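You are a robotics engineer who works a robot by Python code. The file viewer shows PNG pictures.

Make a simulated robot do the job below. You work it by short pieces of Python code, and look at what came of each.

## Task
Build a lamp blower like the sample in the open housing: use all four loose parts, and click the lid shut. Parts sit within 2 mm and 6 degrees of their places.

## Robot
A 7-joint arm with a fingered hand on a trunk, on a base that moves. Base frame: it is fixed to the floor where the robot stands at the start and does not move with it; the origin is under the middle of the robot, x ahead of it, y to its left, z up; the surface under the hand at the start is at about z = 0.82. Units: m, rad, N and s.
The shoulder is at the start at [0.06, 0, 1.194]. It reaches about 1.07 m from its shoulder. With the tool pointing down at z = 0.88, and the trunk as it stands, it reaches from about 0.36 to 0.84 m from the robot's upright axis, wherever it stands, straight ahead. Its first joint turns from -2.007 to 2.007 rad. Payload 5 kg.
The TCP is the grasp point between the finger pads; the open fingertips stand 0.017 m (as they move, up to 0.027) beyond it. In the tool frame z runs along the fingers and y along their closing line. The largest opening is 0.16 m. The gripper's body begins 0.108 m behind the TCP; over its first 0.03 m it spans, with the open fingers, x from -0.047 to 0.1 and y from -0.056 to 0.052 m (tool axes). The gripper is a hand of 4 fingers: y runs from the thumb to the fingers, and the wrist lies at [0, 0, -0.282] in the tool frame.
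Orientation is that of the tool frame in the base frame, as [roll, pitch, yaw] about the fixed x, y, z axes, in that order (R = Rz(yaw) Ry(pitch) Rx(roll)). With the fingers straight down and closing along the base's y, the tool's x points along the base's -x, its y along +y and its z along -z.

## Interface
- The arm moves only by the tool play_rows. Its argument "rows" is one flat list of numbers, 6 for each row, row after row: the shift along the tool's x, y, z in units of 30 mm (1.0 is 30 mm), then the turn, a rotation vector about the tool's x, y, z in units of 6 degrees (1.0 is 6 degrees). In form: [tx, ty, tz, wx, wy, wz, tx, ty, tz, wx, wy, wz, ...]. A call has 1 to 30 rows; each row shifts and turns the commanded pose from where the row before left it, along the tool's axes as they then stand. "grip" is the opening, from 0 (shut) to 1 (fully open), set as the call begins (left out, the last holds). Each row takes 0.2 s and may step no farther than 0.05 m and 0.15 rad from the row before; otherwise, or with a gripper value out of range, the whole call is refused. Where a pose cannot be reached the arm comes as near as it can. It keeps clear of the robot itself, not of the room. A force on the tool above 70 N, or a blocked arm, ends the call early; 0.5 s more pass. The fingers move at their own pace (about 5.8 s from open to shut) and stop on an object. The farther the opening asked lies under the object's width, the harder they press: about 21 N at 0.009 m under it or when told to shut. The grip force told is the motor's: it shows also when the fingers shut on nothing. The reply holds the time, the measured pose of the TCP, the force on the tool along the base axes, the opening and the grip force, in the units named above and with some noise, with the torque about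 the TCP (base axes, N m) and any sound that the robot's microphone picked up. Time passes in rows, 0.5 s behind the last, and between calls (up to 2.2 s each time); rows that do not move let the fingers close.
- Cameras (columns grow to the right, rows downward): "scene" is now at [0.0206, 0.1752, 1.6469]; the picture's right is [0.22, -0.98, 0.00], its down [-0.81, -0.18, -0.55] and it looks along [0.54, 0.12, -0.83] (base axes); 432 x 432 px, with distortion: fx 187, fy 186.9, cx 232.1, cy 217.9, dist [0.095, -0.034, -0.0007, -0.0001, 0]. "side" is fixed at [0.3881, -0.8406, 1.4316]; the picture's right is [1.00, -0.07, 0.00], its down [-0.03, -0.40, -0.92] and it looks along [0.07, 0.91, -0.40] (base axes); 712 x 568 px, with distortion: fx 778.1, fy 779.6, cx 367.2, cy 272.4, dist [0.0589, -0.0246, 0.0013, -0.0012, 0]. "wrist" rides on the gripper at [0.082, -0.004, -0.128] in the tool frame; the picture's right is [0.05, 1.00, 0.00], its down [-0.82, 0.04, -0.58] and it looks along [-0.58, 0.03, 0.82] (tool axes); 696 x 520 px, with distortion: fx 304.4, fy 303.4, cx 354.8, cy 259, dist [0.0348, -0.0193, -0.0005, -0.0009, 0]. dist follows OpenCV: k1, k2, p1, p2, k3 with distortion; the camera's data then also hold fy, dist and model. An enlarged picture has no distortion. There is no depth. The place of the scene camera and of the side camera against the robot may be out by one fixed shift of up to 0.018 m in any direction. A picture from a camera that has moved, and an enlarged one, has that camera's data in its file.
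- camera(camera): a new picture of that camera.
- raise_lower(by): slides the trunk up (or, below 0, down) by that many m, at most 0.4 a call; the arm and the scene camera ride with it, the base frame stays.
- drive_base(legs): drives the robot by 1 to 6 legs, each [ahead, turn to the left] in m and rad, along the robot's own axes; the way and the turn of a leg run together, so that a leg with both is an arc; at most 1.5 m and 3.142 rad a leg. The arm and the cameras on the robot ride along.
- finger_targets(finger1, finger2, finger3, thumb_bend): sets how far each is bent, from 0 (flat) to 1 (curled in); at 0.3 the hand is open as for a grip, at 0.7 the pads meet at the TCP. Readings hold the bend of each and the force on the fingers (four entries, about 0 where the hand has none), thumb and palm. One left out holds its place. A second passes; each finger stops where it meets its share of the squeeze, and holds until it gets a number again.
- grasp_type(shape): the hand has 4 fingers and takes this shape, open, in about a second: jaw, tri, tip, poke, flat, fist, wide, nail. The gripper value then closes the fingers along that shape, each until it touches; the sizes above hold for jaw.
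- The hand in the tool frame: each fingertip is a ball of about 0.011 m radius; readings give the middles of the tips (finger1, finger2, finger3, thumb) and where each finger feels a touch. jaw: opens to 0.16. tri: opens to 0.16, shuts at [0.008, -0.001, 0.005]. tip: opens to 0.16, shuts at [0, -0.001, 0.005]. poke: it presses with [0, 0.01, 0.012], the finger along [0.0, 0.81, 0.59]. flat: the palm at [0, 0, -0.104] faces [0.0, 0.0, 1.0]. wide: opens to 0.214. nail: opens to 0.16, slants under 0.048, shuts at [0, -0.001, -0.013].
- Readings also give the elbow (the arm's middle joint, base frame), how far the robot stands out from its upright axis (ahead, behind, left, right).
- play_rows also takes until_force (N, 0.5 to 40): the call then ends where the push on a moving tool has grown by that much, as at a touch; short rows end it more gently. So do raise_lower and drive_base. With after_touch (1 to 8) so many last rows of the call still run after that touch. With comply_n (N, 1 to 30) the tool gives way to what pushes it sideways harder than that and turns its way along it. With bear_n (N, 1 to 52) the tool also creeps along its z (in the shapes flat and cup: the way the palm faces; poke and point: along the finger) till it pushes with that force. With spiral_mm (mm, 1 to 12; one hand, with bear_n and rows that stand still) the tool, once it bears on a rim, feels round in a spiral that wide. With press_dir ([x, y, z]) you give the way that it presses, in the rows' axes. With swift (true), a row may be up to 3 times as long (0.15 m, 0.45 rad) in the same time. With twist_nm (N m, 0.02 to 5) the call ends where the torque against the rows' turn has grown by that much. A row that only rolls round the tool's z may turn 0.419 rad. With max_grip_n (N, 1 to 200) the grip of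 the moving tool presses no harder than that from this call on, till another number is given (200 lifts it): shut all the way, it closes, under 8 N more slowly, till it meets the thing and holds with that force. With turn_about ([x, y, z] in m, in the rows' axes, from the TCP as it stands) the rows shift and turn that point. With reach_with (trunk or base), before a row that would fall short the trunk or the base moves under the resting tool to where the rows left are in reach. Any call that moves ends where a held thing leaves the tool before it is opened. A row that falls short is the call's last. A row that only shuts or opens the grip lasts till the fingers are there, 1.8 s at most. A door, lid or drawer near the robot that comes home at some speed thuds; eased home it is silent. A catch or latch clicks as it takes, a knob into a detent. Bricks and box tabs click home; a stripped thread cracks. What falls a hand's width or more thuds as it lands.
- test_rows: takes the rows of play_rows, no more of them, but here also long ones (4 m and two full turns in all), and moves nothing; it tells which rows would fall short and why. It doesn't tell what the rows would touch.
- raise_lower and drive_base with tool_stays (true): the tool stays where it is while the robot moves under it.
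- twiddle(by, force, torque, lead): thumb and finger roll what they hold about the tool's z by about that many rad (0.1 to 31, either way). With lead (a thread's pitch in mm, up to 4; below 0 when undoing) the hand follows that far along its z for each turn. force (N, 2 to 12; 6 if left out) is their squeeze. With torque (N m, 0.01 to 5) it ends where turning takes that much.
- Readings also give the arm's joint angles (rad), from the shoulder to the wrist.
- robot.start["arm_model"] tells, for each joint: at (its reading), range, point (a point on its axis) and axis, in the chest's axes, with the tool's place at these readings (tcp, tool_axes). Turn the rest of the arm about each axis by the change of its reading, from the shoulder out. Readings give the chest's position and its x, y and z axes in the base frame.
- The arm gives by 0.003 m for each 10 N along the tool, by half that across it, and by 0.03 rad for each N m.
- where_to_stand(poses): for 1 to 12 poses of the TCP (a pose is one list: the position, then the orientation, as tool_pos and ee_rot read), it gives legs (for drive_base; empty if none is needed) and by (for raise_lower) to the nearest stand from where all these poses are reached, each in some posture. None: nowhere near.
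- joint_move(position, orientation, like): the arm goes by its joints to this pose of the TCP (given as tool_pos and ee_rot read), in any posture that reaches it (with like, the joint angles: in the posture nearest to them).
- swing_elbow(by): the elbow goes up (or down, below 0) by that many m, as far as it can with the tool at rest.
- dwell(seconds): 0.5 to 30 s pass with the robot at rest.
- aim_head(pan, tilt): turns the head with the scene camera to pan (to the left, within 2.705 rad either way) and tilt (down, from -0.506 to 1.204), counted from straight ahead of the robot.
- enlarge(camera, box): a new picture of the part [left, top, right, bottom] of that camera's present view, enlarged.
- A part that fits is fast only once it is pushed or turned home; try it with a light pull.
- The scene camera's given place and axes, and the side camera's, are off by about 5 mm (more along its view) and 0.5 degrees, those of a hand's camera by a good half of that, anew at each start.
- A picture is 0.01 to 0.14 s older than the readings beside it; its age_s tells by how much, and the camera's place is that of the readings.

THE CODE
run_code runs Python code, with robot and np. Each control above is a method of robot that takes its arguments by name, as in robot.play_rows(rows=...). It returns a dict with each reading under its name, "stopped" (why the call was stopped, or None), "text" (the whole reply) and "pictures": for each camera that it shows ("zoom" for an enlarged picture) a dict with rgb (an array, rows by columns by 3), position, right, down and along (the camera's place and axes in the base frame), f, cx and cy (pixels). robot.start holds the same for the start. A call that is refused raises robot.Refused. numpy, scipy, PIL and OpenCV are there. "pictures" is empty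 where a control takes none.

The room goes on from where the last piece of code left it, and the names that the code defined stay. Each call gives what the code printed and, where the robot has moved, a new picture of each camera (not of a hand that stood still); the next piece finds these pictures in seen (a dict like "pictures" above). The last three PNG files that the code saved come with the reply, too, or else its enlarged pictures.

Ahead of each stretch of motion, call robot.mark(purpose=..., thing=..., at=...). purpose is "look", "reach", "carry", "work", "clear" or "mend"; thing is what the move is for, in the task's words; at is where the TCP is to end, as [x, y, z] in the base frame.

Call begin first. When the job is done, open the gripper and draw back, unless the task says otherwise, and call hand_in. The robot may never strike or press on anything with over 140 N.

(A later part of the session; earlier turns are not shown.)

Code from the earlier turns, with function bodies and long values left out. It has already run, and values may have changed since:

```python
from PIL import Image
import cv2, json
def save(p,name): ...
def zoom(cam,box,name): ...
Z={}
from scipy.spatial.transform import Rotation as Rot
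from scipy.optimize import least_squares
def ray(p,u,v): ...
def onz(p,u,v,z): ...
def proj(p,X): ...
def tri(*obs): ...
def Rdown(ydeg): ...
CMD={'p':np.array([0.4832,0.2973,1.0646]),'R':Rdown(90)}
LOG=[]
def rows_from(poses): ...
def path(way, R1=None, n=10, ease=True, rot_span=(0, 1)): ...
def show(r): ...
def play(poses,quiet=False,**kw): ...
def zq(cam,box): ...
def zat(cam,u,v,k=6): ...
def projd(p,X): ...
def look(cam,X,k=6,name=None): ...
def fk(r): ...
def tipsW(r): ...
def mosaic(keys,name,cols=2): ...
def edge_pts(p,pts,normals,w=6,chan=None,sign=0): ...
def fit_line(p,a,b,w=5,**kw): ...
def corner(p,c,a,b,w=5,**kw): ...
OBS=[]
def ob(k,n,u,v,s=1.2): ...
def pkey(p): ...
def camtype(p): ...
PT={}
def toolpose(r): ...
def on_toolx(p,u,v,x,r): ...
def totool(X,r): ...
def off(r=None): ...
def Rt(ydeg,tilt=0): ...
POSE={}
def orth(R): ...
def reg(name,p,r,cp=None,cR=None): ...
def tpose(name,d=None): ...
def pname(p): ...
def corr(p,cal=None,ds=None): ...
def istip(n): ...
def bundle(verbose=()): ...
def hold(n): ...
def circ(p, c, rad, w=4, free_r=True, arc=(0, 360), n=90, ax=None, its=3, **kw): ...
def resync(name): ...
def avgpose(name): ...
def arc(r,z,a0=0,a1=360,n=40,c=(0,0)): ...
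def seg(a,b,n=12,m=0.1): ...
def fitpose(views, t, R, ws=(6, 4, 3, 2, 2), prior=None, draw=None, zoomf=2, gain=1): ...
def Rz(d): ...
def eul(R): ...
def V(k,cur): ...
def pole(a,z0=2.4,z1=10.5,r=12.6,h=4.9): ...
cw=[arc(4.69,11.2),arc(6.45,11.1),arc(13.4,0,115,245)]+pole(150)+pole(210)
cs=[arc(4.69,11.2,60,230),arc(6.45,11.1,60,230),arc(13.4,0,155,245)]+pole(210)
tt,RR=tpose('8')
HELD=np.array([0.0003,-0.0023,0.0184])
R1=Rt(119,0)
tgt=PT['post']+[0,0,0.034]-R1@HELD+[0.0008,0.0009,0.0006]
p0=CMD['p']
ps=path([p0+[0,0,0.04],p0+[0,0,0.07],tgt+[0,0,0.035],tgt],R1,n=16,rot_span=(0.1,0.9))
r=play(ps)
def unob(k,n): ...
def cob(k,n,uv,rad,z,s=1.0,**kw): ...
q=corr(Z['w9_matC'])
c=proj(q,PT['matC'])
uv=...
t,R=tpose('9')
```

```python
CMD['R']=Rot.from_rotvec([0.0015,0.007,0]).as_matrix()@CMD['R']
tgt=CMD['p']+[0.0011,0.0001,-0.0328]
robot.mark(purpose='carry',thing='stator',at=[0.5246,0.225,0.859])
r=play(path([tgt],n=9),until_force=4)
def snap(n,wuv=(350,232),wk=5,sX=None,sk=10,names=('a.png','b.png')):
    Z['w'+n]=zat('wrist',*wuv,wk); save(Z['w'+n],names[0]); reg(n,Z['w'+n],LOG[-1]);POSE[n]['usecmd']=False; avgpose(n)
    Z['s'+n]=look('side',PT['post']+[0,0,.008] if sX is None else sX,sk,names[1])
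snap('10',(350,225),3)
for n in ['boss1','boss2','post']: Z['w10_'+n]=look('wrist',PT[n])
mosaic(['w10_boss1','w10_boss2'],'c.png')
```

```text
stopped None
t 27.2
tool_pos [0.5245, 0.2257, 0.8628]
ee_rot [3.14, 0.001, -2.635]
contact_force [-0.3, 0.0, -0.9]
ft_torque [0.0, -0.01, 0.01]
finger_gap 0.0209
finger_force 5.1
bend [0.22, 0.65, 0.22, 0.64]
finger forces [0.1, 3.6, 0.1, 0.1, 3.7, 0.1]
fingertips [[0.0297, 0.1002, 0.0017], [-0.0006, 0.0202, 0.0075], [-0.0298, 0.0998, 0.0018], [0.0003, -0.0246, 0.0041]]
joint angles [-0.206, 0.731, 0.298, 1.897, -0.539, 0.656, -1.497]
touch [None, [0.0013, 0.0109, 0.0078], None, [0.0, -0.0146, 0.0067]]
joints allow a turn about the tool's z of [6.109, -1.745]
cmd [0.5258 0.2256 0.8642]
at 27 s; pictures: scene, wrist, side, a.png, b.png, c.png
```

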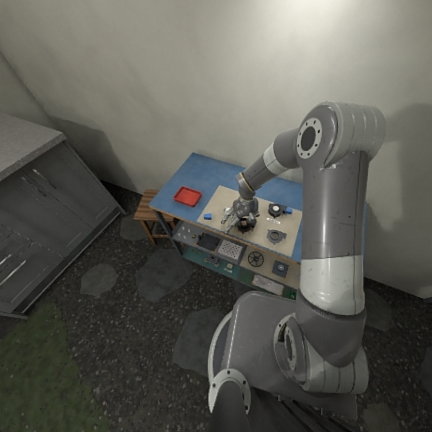

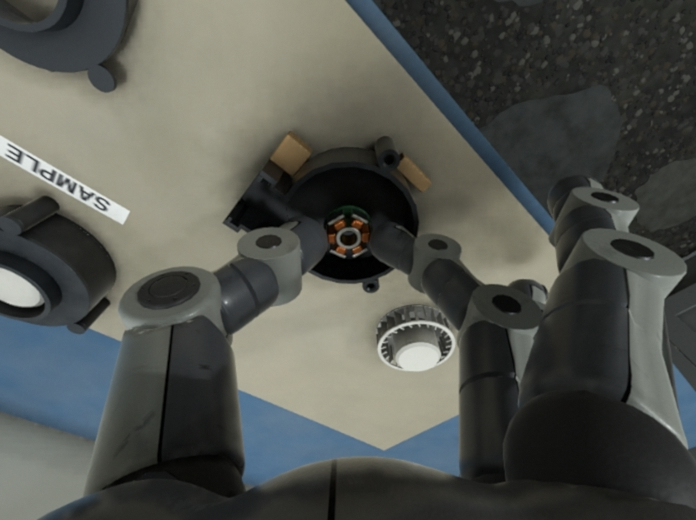

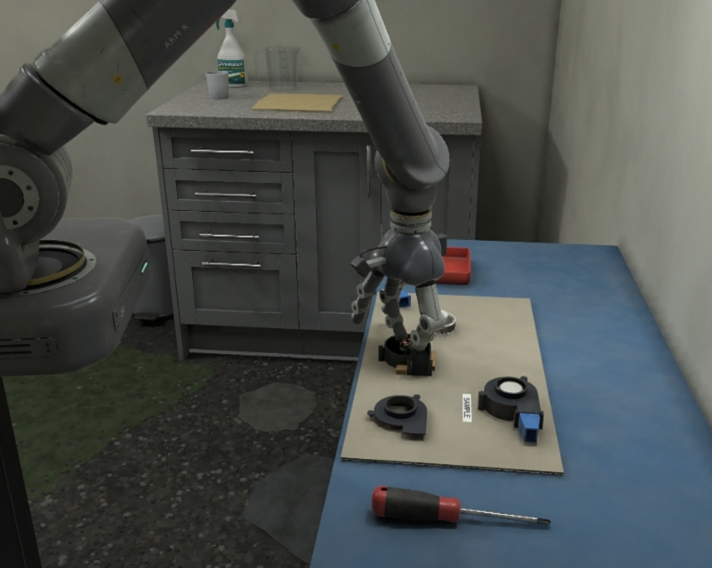

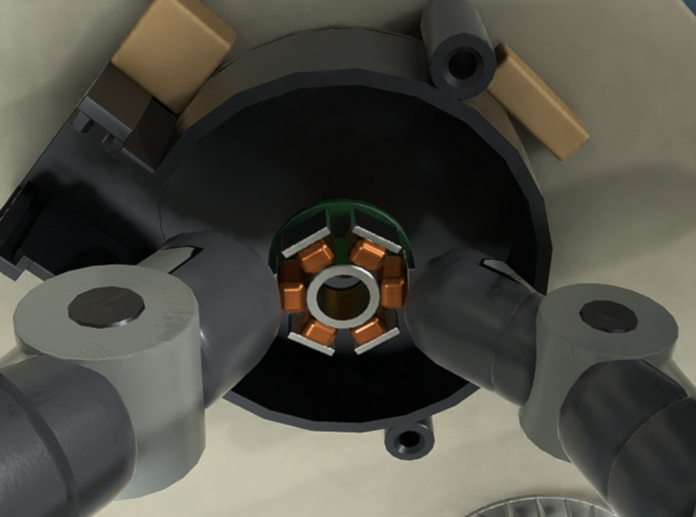

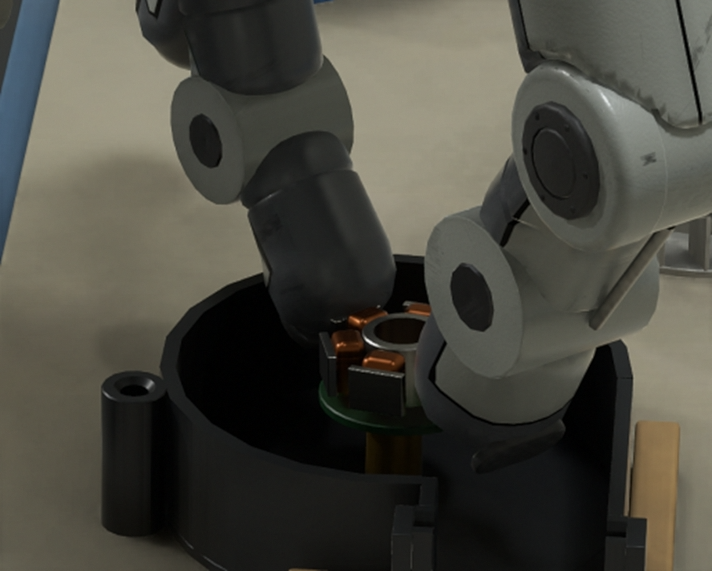

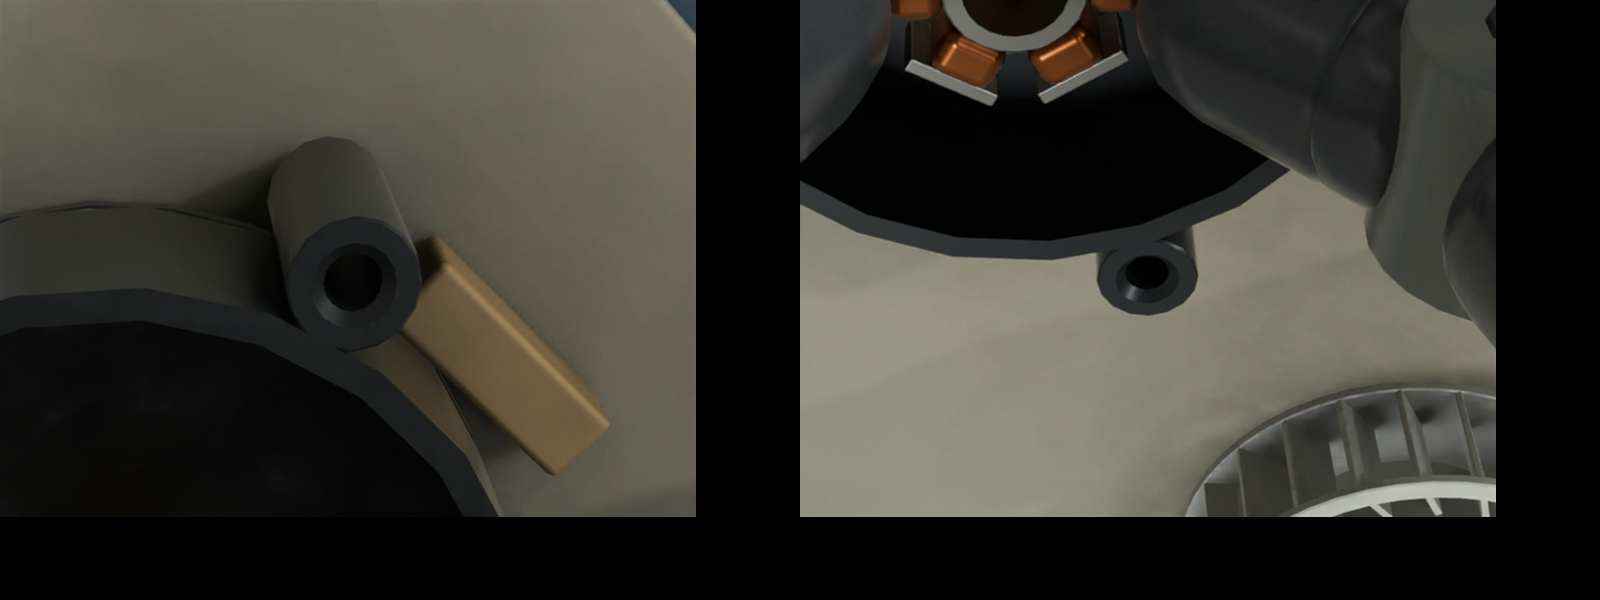

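```python
def cam_from(name,obs):
    # refine one hand pose from known points
    P=POSE[name]; avgpose(name); d0=P['d'].copy()
    def res(d):
        out=[(proj(corr(Z[k],None,{name:d}),PT[n])-[u,v])/s for k,n,u,v,s in obs]
        return np.r_[np.concatenate(out),(d-d0)/[.0005,.0005,.0005,.001,.001,.001]]
    f=least_squares(res,d0,x_scale=1e-3); P['d']=f.x; print('pose',name,tpose(name)[0],eul(tpose(name)[1]),np.round(f.fun,1))
cob('w10_boss1','boss1',(354,285),0.0052,.8502,w=3)
cob('w10_boss2','boss2',(347,277),0.0052,.8502,w=3,arc=(-70,130))
cam_from('10',[o for o in OBS if o[0].startswith('w10_boss')])
X=tri((corr(Z['w10']),343.5,297),(corr(Z['s10']),402,330))[0]
cob('w10_post','held10',proj(corr(Z['w10_post']),X),0.00469,X[2],sign=1);cob('s10','held10',(402,330),0.00469,X[2],w=3,arc=(20,290),free_r=False,sign=1,s=1.5)
X,e=tri(*[(corr(Z[o[0]]),o[2],o[3]) for o in OBS if o[1]=='held10']);print(X,e,(X-PT['post'])*1000)
t,R=tpose('10');print(R.T@(X-t))
for k,z in [('w6',.8261),('w9',.8784),('w10_post',X[2]-.0112)]:
    c0={'w6':PT['stat3'],'w9':PT['held9'],'w10_post':X}[k]; h={'w6':199}.get(k,209)
    top=circ(Z[k],np.r_[c0[:2],z+.0112],0.00469,sign=1)[0]
    b=circ(Z[k],np.r_[top[:2],z+0.0003],0.0131,w=6,arc=(h-75,h+75),free_r=False,chan=[-1,2,-1],sign=-1); print(k,b[0],b[2],(b[0]-top)*1000)
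im=np.asarray(Z['w10_post']['rgb'])/255.; Image.fromarray((255*im**0.55).astype(np.uint8)).save('a.png')
im=np.asarray(Z['s10']['rgb'])[280:500,280:500]/255.; Image.fromarray((255*im**0.55).astype(np.uint8)).resize((880,880),Image.BICUBIC).save('b.png')
```

```text
w10_boss1 boss1 [0.4829 0.2196 0.8502] 5.1 0.03 [353.7297 284.7183]
w10_boss2 boss2 [0.5504 0.2546 0.8502] 5.11 0.027 [346.9771 276.9368]
pose 10 [0.5261 0.2248 0.8637] [ 179.91    0.16 -151.06] [-0.3 -0.3  0.   0.7  1.4 -1.6  1.2  0.1 -0.2  0.2]
w10_post held10 [0.5262 0.223  0.8561] 4.69 0.049 [344.8452 363.1169]
s10 held10 [0.5261 0.2225 0.8561] 4.69 0.077 [403.9567 331.3878]
[0.5263 0.2231 0.8558] [np.float64(0.05), np.float64(0.05)] [ 1.397   0.6355 11.7325]
[ 0.0006 -0.0016  0.0079]
w6 [0.6683 0.3163 0.8264] 0.03625198209336513 [ -0.4667  -0.0533 -10.9   ]
w9 [0.5235 0.2222 0.8787] 0.055975170546859396 [ -0.6179  -0.0212 -10.9   ]
w10_post [0.526  0.2226 0.8449] 0.04459650883285003 [ -0.3218  -0.562  -10.9   ]
at 27 s; pictures: a.png, b.png
```

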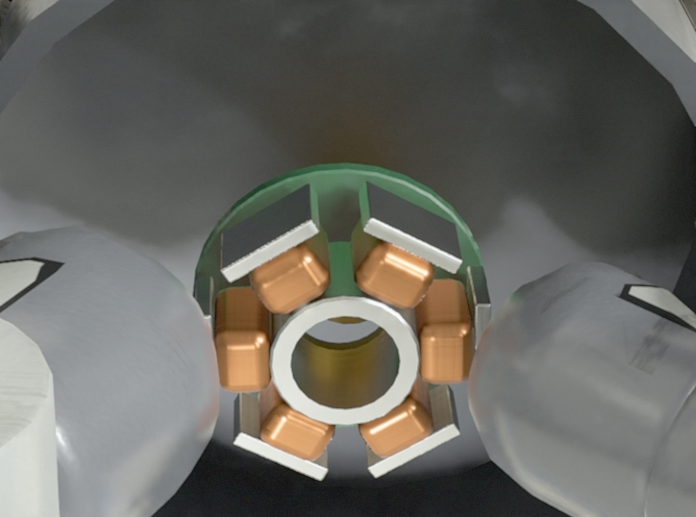

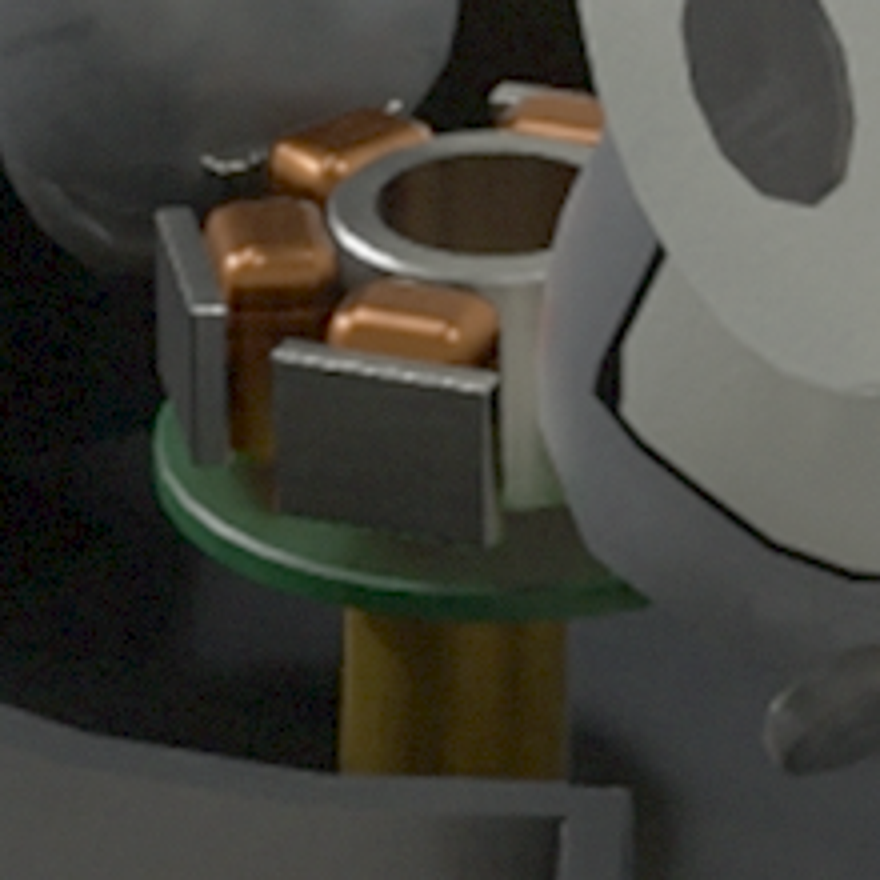

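```python
r=play(path([CMD['p']+[-0.00145,-0.0002,0]],n=2))
def stat_check(n):
    snap(n,(350,232),6)
    for b in ['boss1','boss2']:
        k='w%s_%s'%(n,b); Z[k]=look('wrist',PT[b]); c=PT[b]
        for w in (14,8,4): c=circ(Z[k],c,0.00512,w=w,free_r=False,arc=(0,360) if b=='boss1' else (-70,130),sign=1)[0]
        cob(k,b,proj(corr(Z[k]),c),0.0051,PT[b][2],w=3,arc=(0,360) if b=='boss1' else (-70,130))
    cam_from(n,[o for o in OBS if o[0].startswith('w%s_boss'%n)])
    t,R=tpose(n); X=t+R@[0.0006,-0.0016,0.0079]
    a=circ(Z['w'+n],X,0.00469,w=8,sign=1);b=circ(Z['s'+n],a[0],0.00469,w=5,arc=(20,290),free_r=False,sign=1)
    X,e=tri((corr(Z['w'+n]),*a[3]),(corr(Z['s'+n]),*b[3]));print(a[1:3],b[2],X,e,'top-post',(X-PT['post'])*1000,'in tool',R.T@(X-t))
    b=circ(Z['w'+n],X-[0,0,.0109],0.0131,w=6,arc=(134,284),free_r=False,chan=[-1,2,-1],sign=-1); print('bottom-post',(b[0]+[.00047,.00005,-.0003]-PT['post'])*1000)
    im=np.asarray(Z['w'+n]['rgb'])/255.; Image.fromarray((255*im**0.55).astype(np.uint8)).save('a.png')
stat_check('11')
```

```text
stopped None
t 27.9
tool_pos [0.5242, 0.2257, 0.864]
ee_rot [3.14, 0.001, -2.635]
contact_force [0.2, 0.1, 0.4]
ft_torque [0.0, -0.02, -0.01]
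finger_gap 0.021
finger_force 5.0
bend [0.22, 0.65, 0.22, 0.64]
finger forces [0.1, 3.6, 0.0, 0.1, 3.6, 0.0]
fingertips [[0.0297, 0.1002, 0.0017], [0.0004, 0.0193, 0.0068], [-0.0298, 0.0998, 0.0018], [0.0003, -0.0246, 0.0041]]
joint angles [-0.206, 0.728, 0.297, 1.904, -0.539, 0.651, -1.494]
touch [None, [0.0019, 0.0113, 0.0083], None, [-0.0002, -0.0154, 0.007]]
joints allow a turn about the tool's z of [6.109, -1.745]
cmd [0.5243 0.2254 0.8642]
w11_boss1 boss1 [0.4844 0.2193 0.8502] 5.11 0.036 [324.9722 284.7979]
w11_boss2 boss2 [0.5521 0.2545 0.8502] 5.12 0.026 [333.2699 274.172 ]
pose 11 [0.524  0.2244 0.8633] [ 179.89    0.11 -150.99] [ 0.4 -0.4 -0.5  0.3 -1.4 -0.8  0.3  0.  -0.1 -0.3]
(np.float64(0.004724033298627301), np.float64(0.046737156471161806)) 0.07608548986209278 [0.5244 0.2225 0.8553] [np.float64(0.02), np.float64(0.02)] top-post [-0.4841  0.0661 11.2151] in tool [ 0.0006 -0.0018  0.008 ]
bottom-post [-0.2565 -0.3386  0.0151]
at 28 s; pictures: scene, wrist, side, b.png, a.png
```

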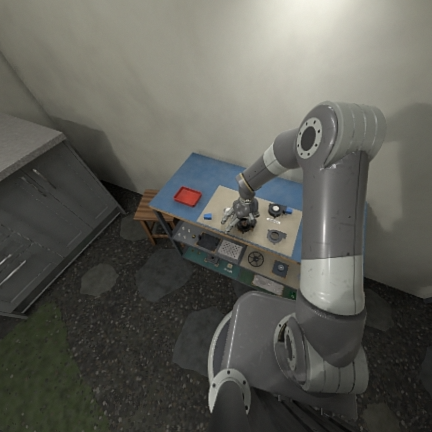

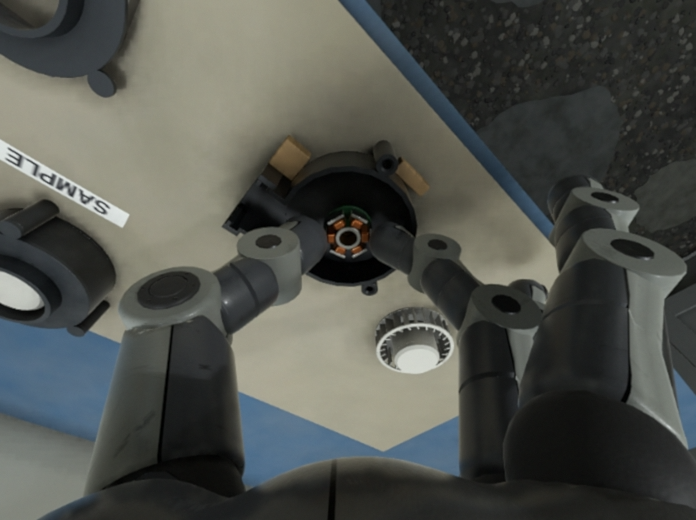

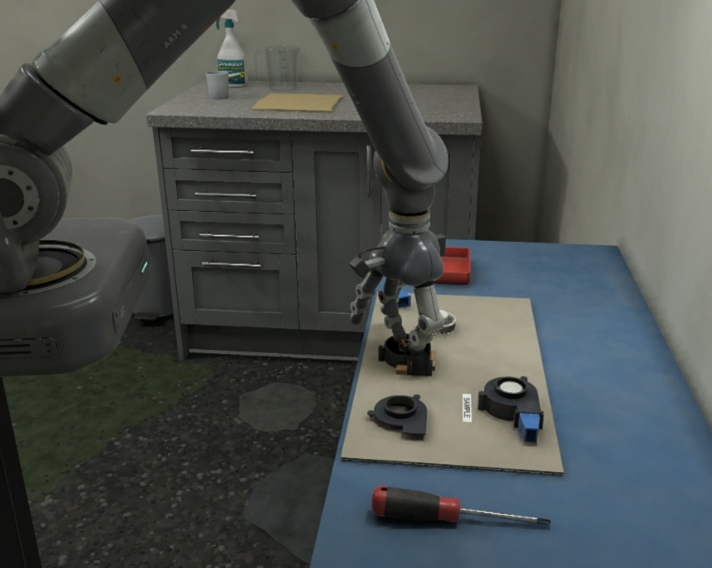

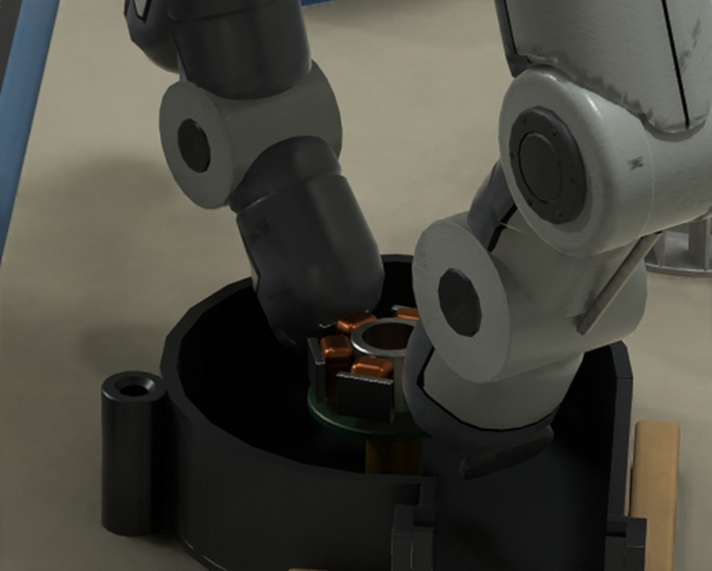

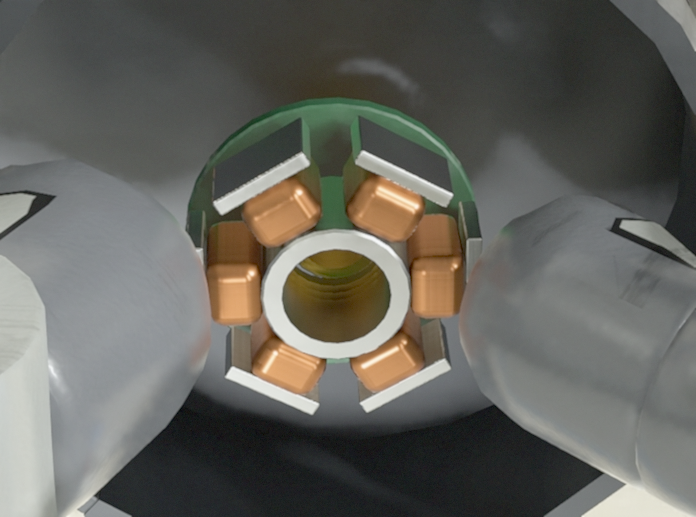

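```python
p0=CMD['p']+[0.00015,0.00025,0]
r=play([(p0-[0,0,z],CMD['R']) for z in (0.0003,0.001,0.0018,0.0026,0.0033,0.004)],until_force=2.5)
stat_check('12')
```

```text
stopped None
t 29.6
tool_pos [0.5231, 0.2259, 0.8587]
ee_rot [3.14, 0.001, -2.635]
contact_force [0.1, -0.4, 0.2]
ft_torque [0.0, -0.01, 0.03]
finger_gap 0.0211
finger_force 4.8
bend [0.22, 0.66, 0.22, 0.64]
finger forces [0.0, 4.2, 0.1, 0.0, 4.2, 0.0]
fingertips [[0.0297, 0.1002, 0.0017], [0.0, 0.0192, 0.0059], [-0.0298, 0.0998, 0.0018], [0.0003, -0.0246, 0.0041]]
joint angles [-0.209, 0.737, 0.295, 1.904, -0.541, 0.642, -1.487]
touch [None, [0.0024, 0.0113, 0.0079], None, [-0.0001, -0.0149, 0.0068]]
joints allow a turn about the tool's z of [6.109, -1.92]
cmd [0.5245 0.2257 0.8602]
w12_boss1 boss1 [0.4839 0.2178 0.8502] 5.08 0.103 [316.8301 259.053 ]
w12_boss2 boss2 [0.5496 0.2538 0.8502] 5.11 0.028 [345.7833 249.9508]
pose 12 [0.5221 0.2244 0.8609] [ 179.89    0.07 -151.33] [ 6.1 -0.8 -8.1  1.4 -1.  -0.3  4.7  0.2 -0.  -6. ]
(np.float64(0.004723099708071898), np.float64(0.024290196733304723)) 0.10559432713710526 [0.5237 0.2229 0.851 ] [np.float64(0.06), np.float64(0.06)] top-post [-1.1457  0.4415  6.872 ] in tool [-0.0007 -0.0021  0.0099]
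bottom-post [-1.3712  0.0684 -4.328 ]
at 30 s; pictures: scene, wrist, side, b.png, a.png
```

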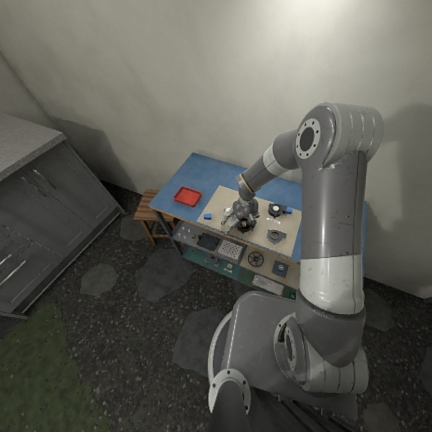

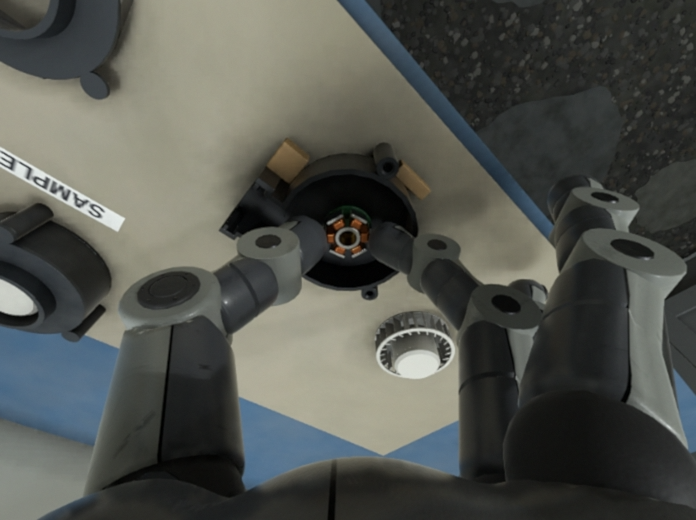

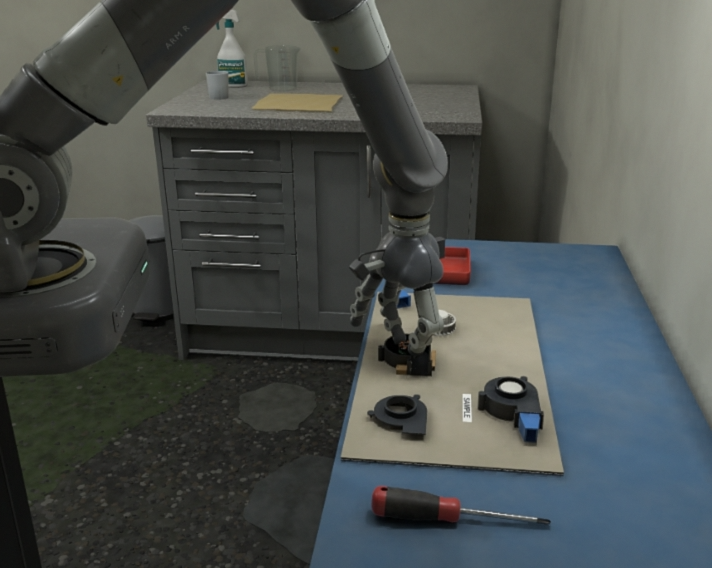

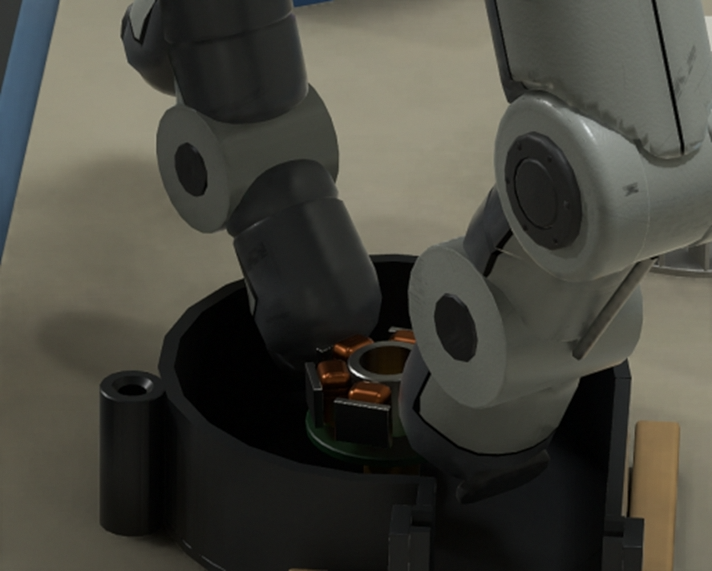

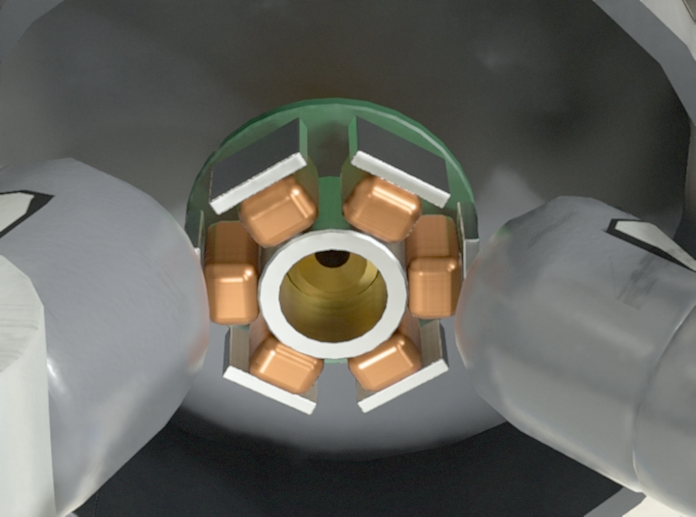

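```python
OBS[:]=[o for o in OBS if not o[0].startswith(('w12','w11','w10','s10'))]
p0=CMD['p'].copy()
robot.mark(purpose='clear',thing='stator',at=[0.524,0.225,0.875])
r=play([(p0+[0,0,z],CMD['R']) for z in (0.0006,0.0012,0.0014,0.003,0.008,0.014,0.017)],grip=0.185)
snap('13',(350,225),4)
im=np.asarray(Z['w13']['rgb'])/255.; Image.fromarray((255*im**0.6).astype(np.uint8)).save('a.png')
```

```text
stopped None
t 32.1
tool_pos [0.5248, 0.225, 0.877]
ee_rot [3.14, 0.001, -2.635]
contact_force [-0.1, 0.1, 0.4]
ft_torque [0.03, -0.01, -0.03]
finger_gap 0.0293
finger_force 0.1
bend [0.05, 0.62, 0.05, 0.63]
finger forces [0.1, 0.0, 0.0, 0.0, 0.0, 0.0]
fingertips [[0.03, 0.121, -0.0122], [0.0004, 0.0262, 0.0075], [-0.0305, 0.1211, -0.0124], [-0.0001, -0.0275, 0.0042]]
joint angles [-0.197, 0.702, 0.311, 1.908, -0.536, 0.679, -1.51]
joints allow a turn about the tool's z of [6.283, -1.745]
cmd [0.5245 0.2257 0.8772]
at 32 s; pictures: scene, wrist, side, b.png, a.png
```

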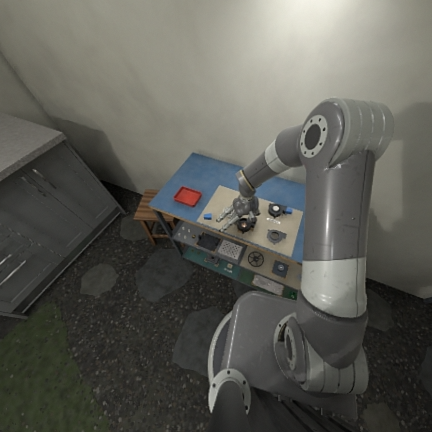

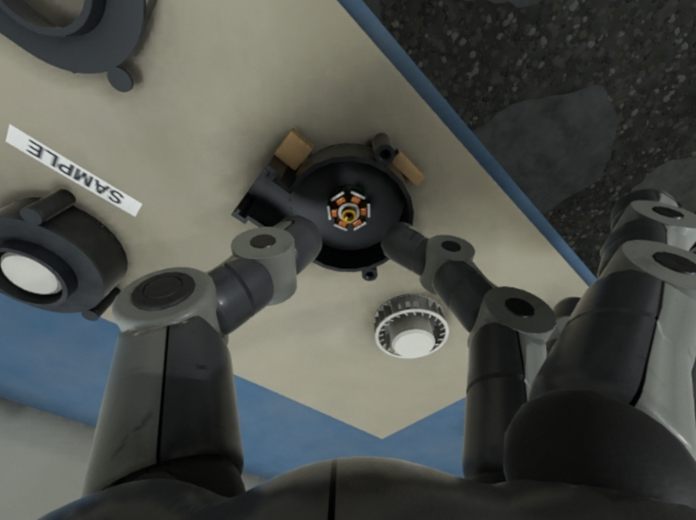

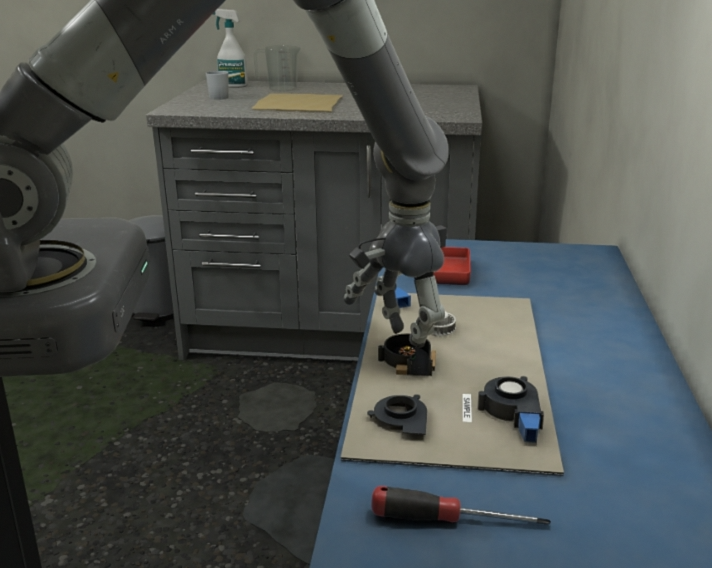

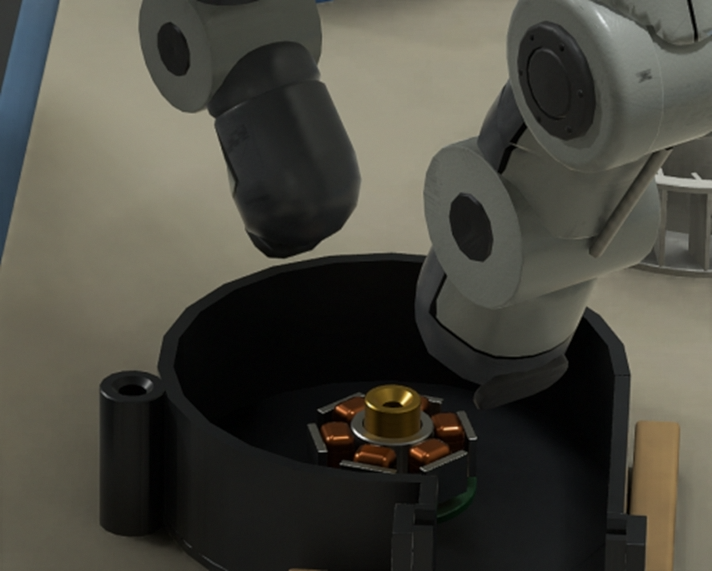

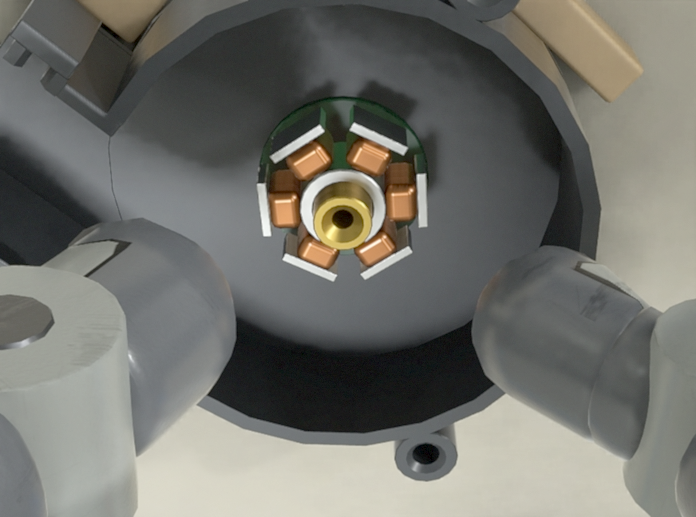

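```python
def circ3(views,c,rad,ws=(6,4,3,2),free_r=True,draw=None):
    # level circle seen in several views: views=[(key,(a0,a1))]
    c=np.array(c,float)
    for w in ws:
        D=[]
        for k,(a0,a1) in views:
            p=Z[k];q=corr(p);U,T=arc(1000,0,a0,a1,60)
            uv=proj(q,c+rad*U); d=proj(q,c+rad*U+1e-4*T)-uv; N=np.stack([-d[:,1],d[:,0]],1);N/=np.linalg.norm(N,axis=1)[:,None]
            h,wd=np.asarray(p['rgb']).shape[:2]
            E,s=edge_pts(p,uv,N,w); ok=(s>1.0)&(np.abs(((E-uv)*N).sum(1))<w-.1)&(uv[:,0]>4)&(uv[:,0]<wd-4)&(uv[:,1]>4)&(uv[:,1]<h-4); D.append((q,U[ok],E[ok],N[ok]))
        f=least_squares(lambda x:np.concatenate([((proj(q,x[:3]+(x[3] if free_r else rad)*U)-E)*N).sum(1) for q,U,E,N in D]),np.r_[c,rad],x_scale=1e-3,loss='cauchy',f_scale=0.8)
        c=f.x[:3];rad=f.x[3] if free_r else rad
    print('circle',c,'r %.2f'%(rad*1000),'px %.2f'%np.median(np.abs(f.fun)),[len(d[1]) for d in D]); return c,rad
X=tri((corr(Z['w_imp']),337,328),(corr(Z['s_noz']),503,305),(corr(Z['w3_imp']),371,208));print(X)
A=(0,360)
imp,_=circ3([('w_imp',A),('s_noz',A),('w3_imp',A)],X[0],0.0143)
circ3([('w_imp',(90,270)),('s_noz',(170,350)),('w3_imp',A)],imp-[0,0,.002],0.016)
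X=tri((corr(Z['w_imp']),334,296),(corr(Z['s_noz']),502,350))[0]
circ3([('w_imp',A),('s_noz',(150,380)),('w3_imp',(-40,170))],X,0.0283)
circ3([('w_imp',(110,250)),('s_noz',(190,330))],np.r_[X[:2],0.8261],0.0283)
Z['w13_samp']=zat('wrist',45,265,5);Z['s_samp2']=zat('side',511,392,10)
X=tri((corr(Z['s_sample']),329,139),(corr(Z['w13_samp']),*[170,290]));print(X)
mosaic(['w13_samp','s_samp2'],'a.png')
Z['w13_imp']=look('wrist',imp-[0,0,.01]);Z['s13_imp']=Z['s_noz'];save(Z['w13_imp'],'b.png')
Z['w13_out']=zat('wrist',262,195);Z['w13_boss1']=look('wrist',PT['boss1']);Z['w13_boss2']=look('wrist',PT['boss2']);Z['w13_lidE2']=look('wrist',PT['lidE2']);Z['w13_matC']=look('wrist',PT['matC'])
im=np.asarray(Z['w13_out']['rgb'])/255.; Image.fromarray((255*im**0.55).astype(np.uint8)).save('c.png')
```

```text
(array([0.5886, 0.32  , 0.8532]), [np.float64(0.29), np.float64(0.34), np.float64(0.5)])
circle [0.5891 0.3203 0.853 ] r 14.42 px 0.37 [60, 60, 59]
circle [0.5891 0.3203 0.851 ] r 16.33 px 0.36 [60, 60, 60]
circle [0.589  0.3201 0.8429] r 28.92 px 0.26 [60, 60, 57]
circle [0.589  0.3201 0.8271] r 28.86 px 0.19 [60, 60]
(array([0.6527, 0.0787, 0.856 ]), [np.float64(1.08), np.float64(1.08)])
at 32 s; pictures: a.png, b.png, c.png
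```

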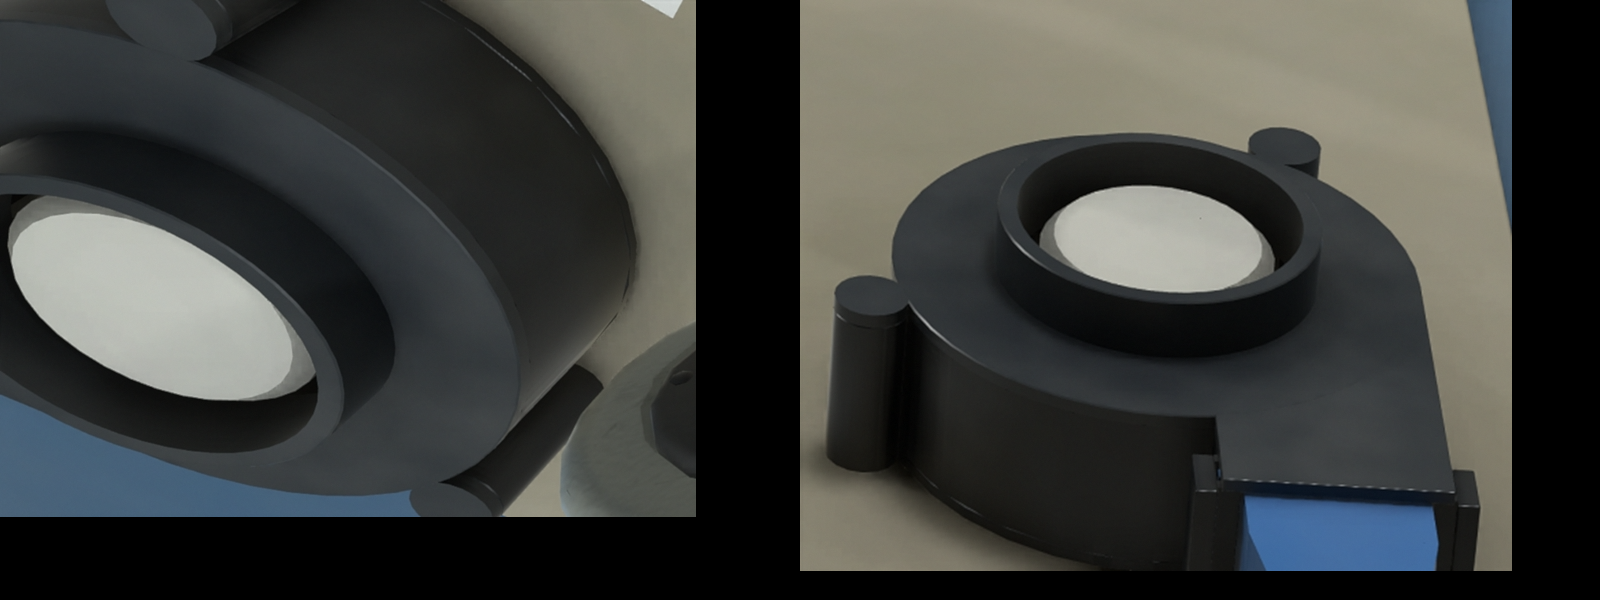

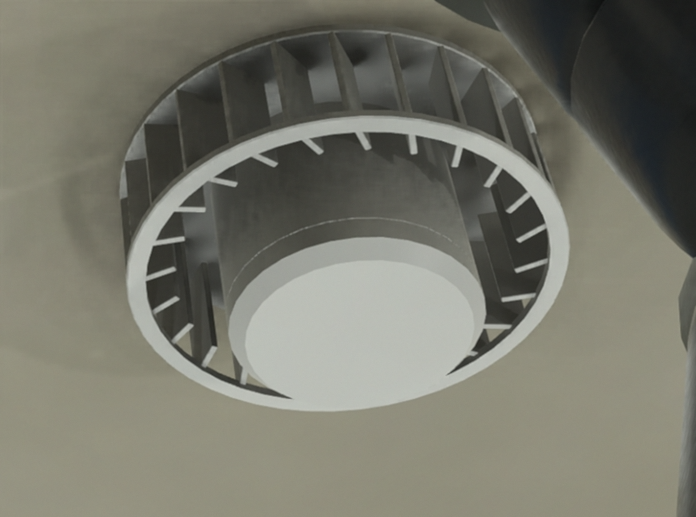

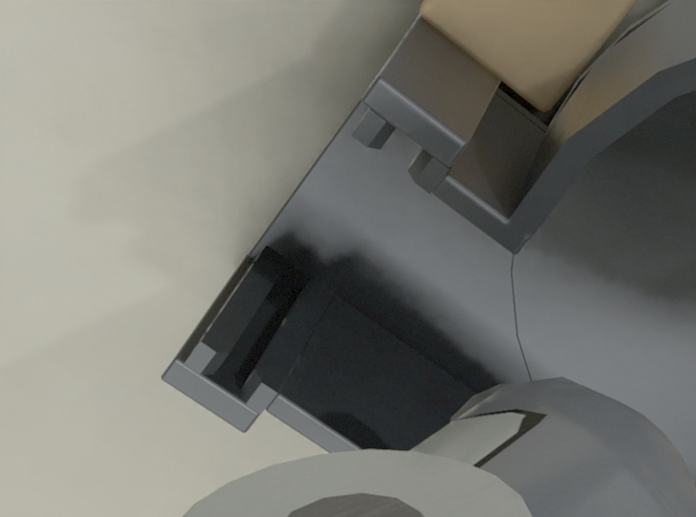

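```python
OFF=np.array([0.0004,0.0008,0.0006])
tgt=np.array([0.5891,0.3202,0.880])+OFF
robot.mark(purpose='reach',thing='impeller',at=[0.589,0.320,0.88])
p0=CMD['p']
r=play(path([p0+[0,0,0.018],[0.541,0.250,0.902]],Rt(108),n=6),quiet=True,grip=0.45)
r=robot.grasp_type(shape='nail');show(r)
r=play(path([tgt+[0,0,0.035],tgt],Rt(75),n=19),grip=0.275)
snap('14',(350,235),2.2,imp,6)
Z['c14']=look('scene',imp+[0,0,.03],9);Image.fromarray(np.asarray(Z['c14']['rgb']).astype(np.uint8)).resize((864,864),Image.LANCZOS).save('c.png')
```

```text
stopped None
t 34.7
tool_pos [0.5411, 0.2493, 0.9006]
ee_rot [-3.136, 0.0, -2.826]
contact_force [-0.1, 0.3, -0.4]
ft_torque [0.03, -0.01, -0.03]
finger_gap 0.1595
finger_force 0.1
bend [0.02, 0.3, 0.02, 0.31]
finger forces [0.0, 0.0, 0.0, 0.1, 0.1, 0.1]
fingertips [[0.0298, 0.1242, -0.0143], [0.0002, 0.0886, 0.0074], [-0.0303, 0.1239, -0.0157], [0.0003, -0.0893, 0.0052]]
joint angles [-0.26, 0.693, 0.281, 1.82, -0.501, 0.782, -1.375]
cmd [0.541 0.25  0.902]
stopped None
t 38.7
tool_pos [0.5885, 0.3199, 0.8811]
ee_rot [-3.136, 0.005, 2.881]
contact_force [-0.4, -0.9, 0.7]
ft_torque [0.01, 0.0, -0.03]
finger_gap 0.0426
finger_force 0.2
bend [0.02, 0.64, 0.01, 0.5]
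finger forces [0.0, 0.0, 0.1, 0.0, 0.0, 0.0]
fingertips [[0.0298, 0.1242, -0.0143], [0.0, 0.0319, -0.0126], [-0.0301, 0.1253, -0.0149], [0.0004, -0.0352, -0.014]]
joint angles [-0.447, 0.859, 0.147, 1.525, -0.408, 0.897, -0.883]
joints allow a turn about the tool's z of [5.236, -2.443]
cmd [0.5895 0.321  0.8806]
at 39 s; pictures: scene, wrist, side, a.png, b.png, c.png
```

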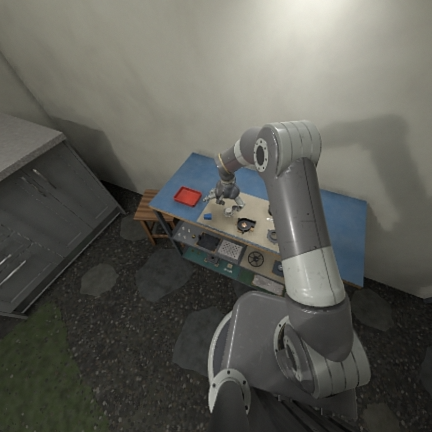

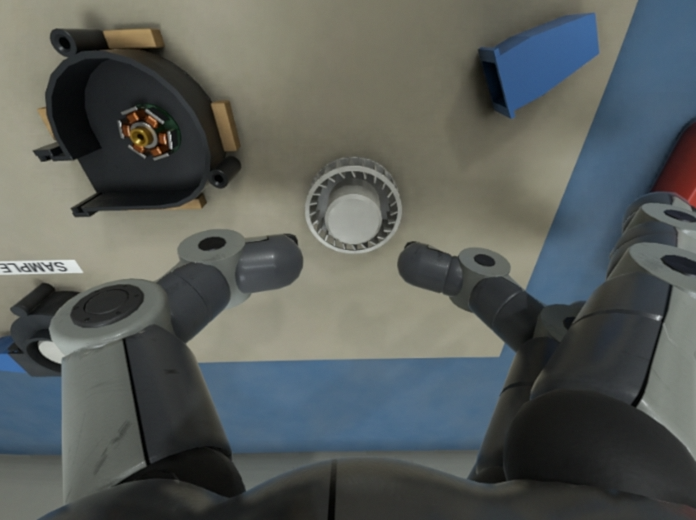

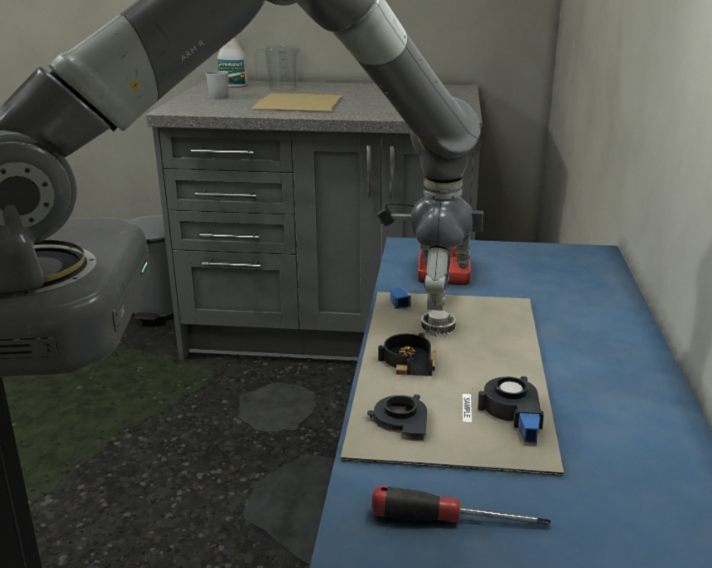

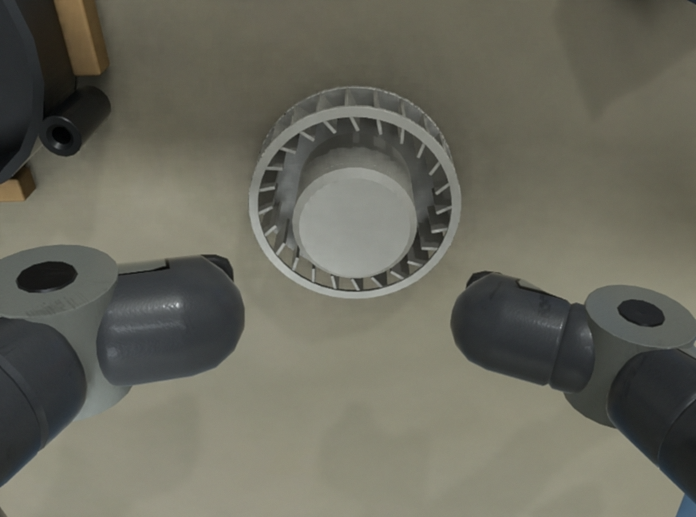

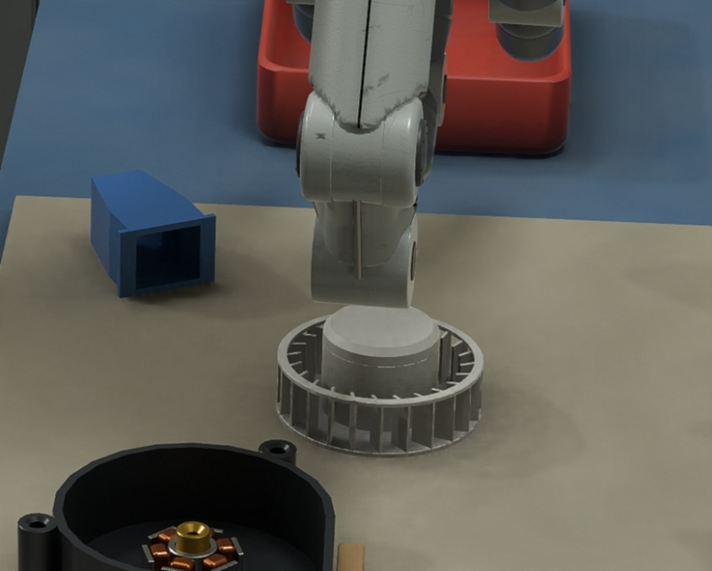

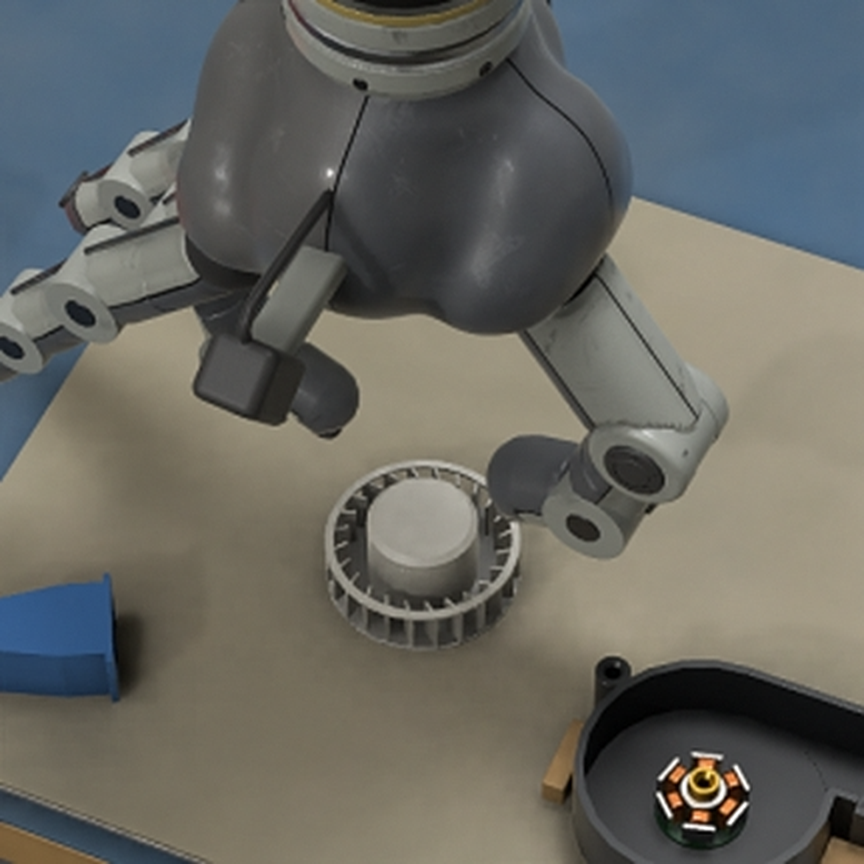

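```python
Z['w14_noz']=zat('wrist',538,66,4.5);Z['w14_slotL']=zat('wrist',60,170);Z['w14_imp']=zat('wrist',354,207,5)
for n in ['boss1','boss2','post','matC']: Z['w14_'+n]=look('wrist',PT[n])
Z['s14_house']=zq('side',[368,320,448,384])
Z['w14_th']=zat('wrist',255,260);Z['w14_f']=zat('wrist',450,265)
def gam(k,g=0.6):
    q=dict(Z[k]); q['rgb']=255*(np.asarray(Z[k]['rgb'])/255.)**g; Z['_'+k]=q; return '_'+k
mosaic(['w14_noz',gam('w14_slotL'),gam('w14_th'),gam('w14_f')],'a.png')
mosaic([gam('w14_boss1'),gam('w14_boss2'),gam('w14_post'),gam('s14_house')],'b.png')
mosaic([gam('w13_boss1'),gam('w13_boss2'),'w13_lidE2','w13_matC'],'c.png')
```

```text
at 39 s; pictures: a.png, b.png, c.png
```

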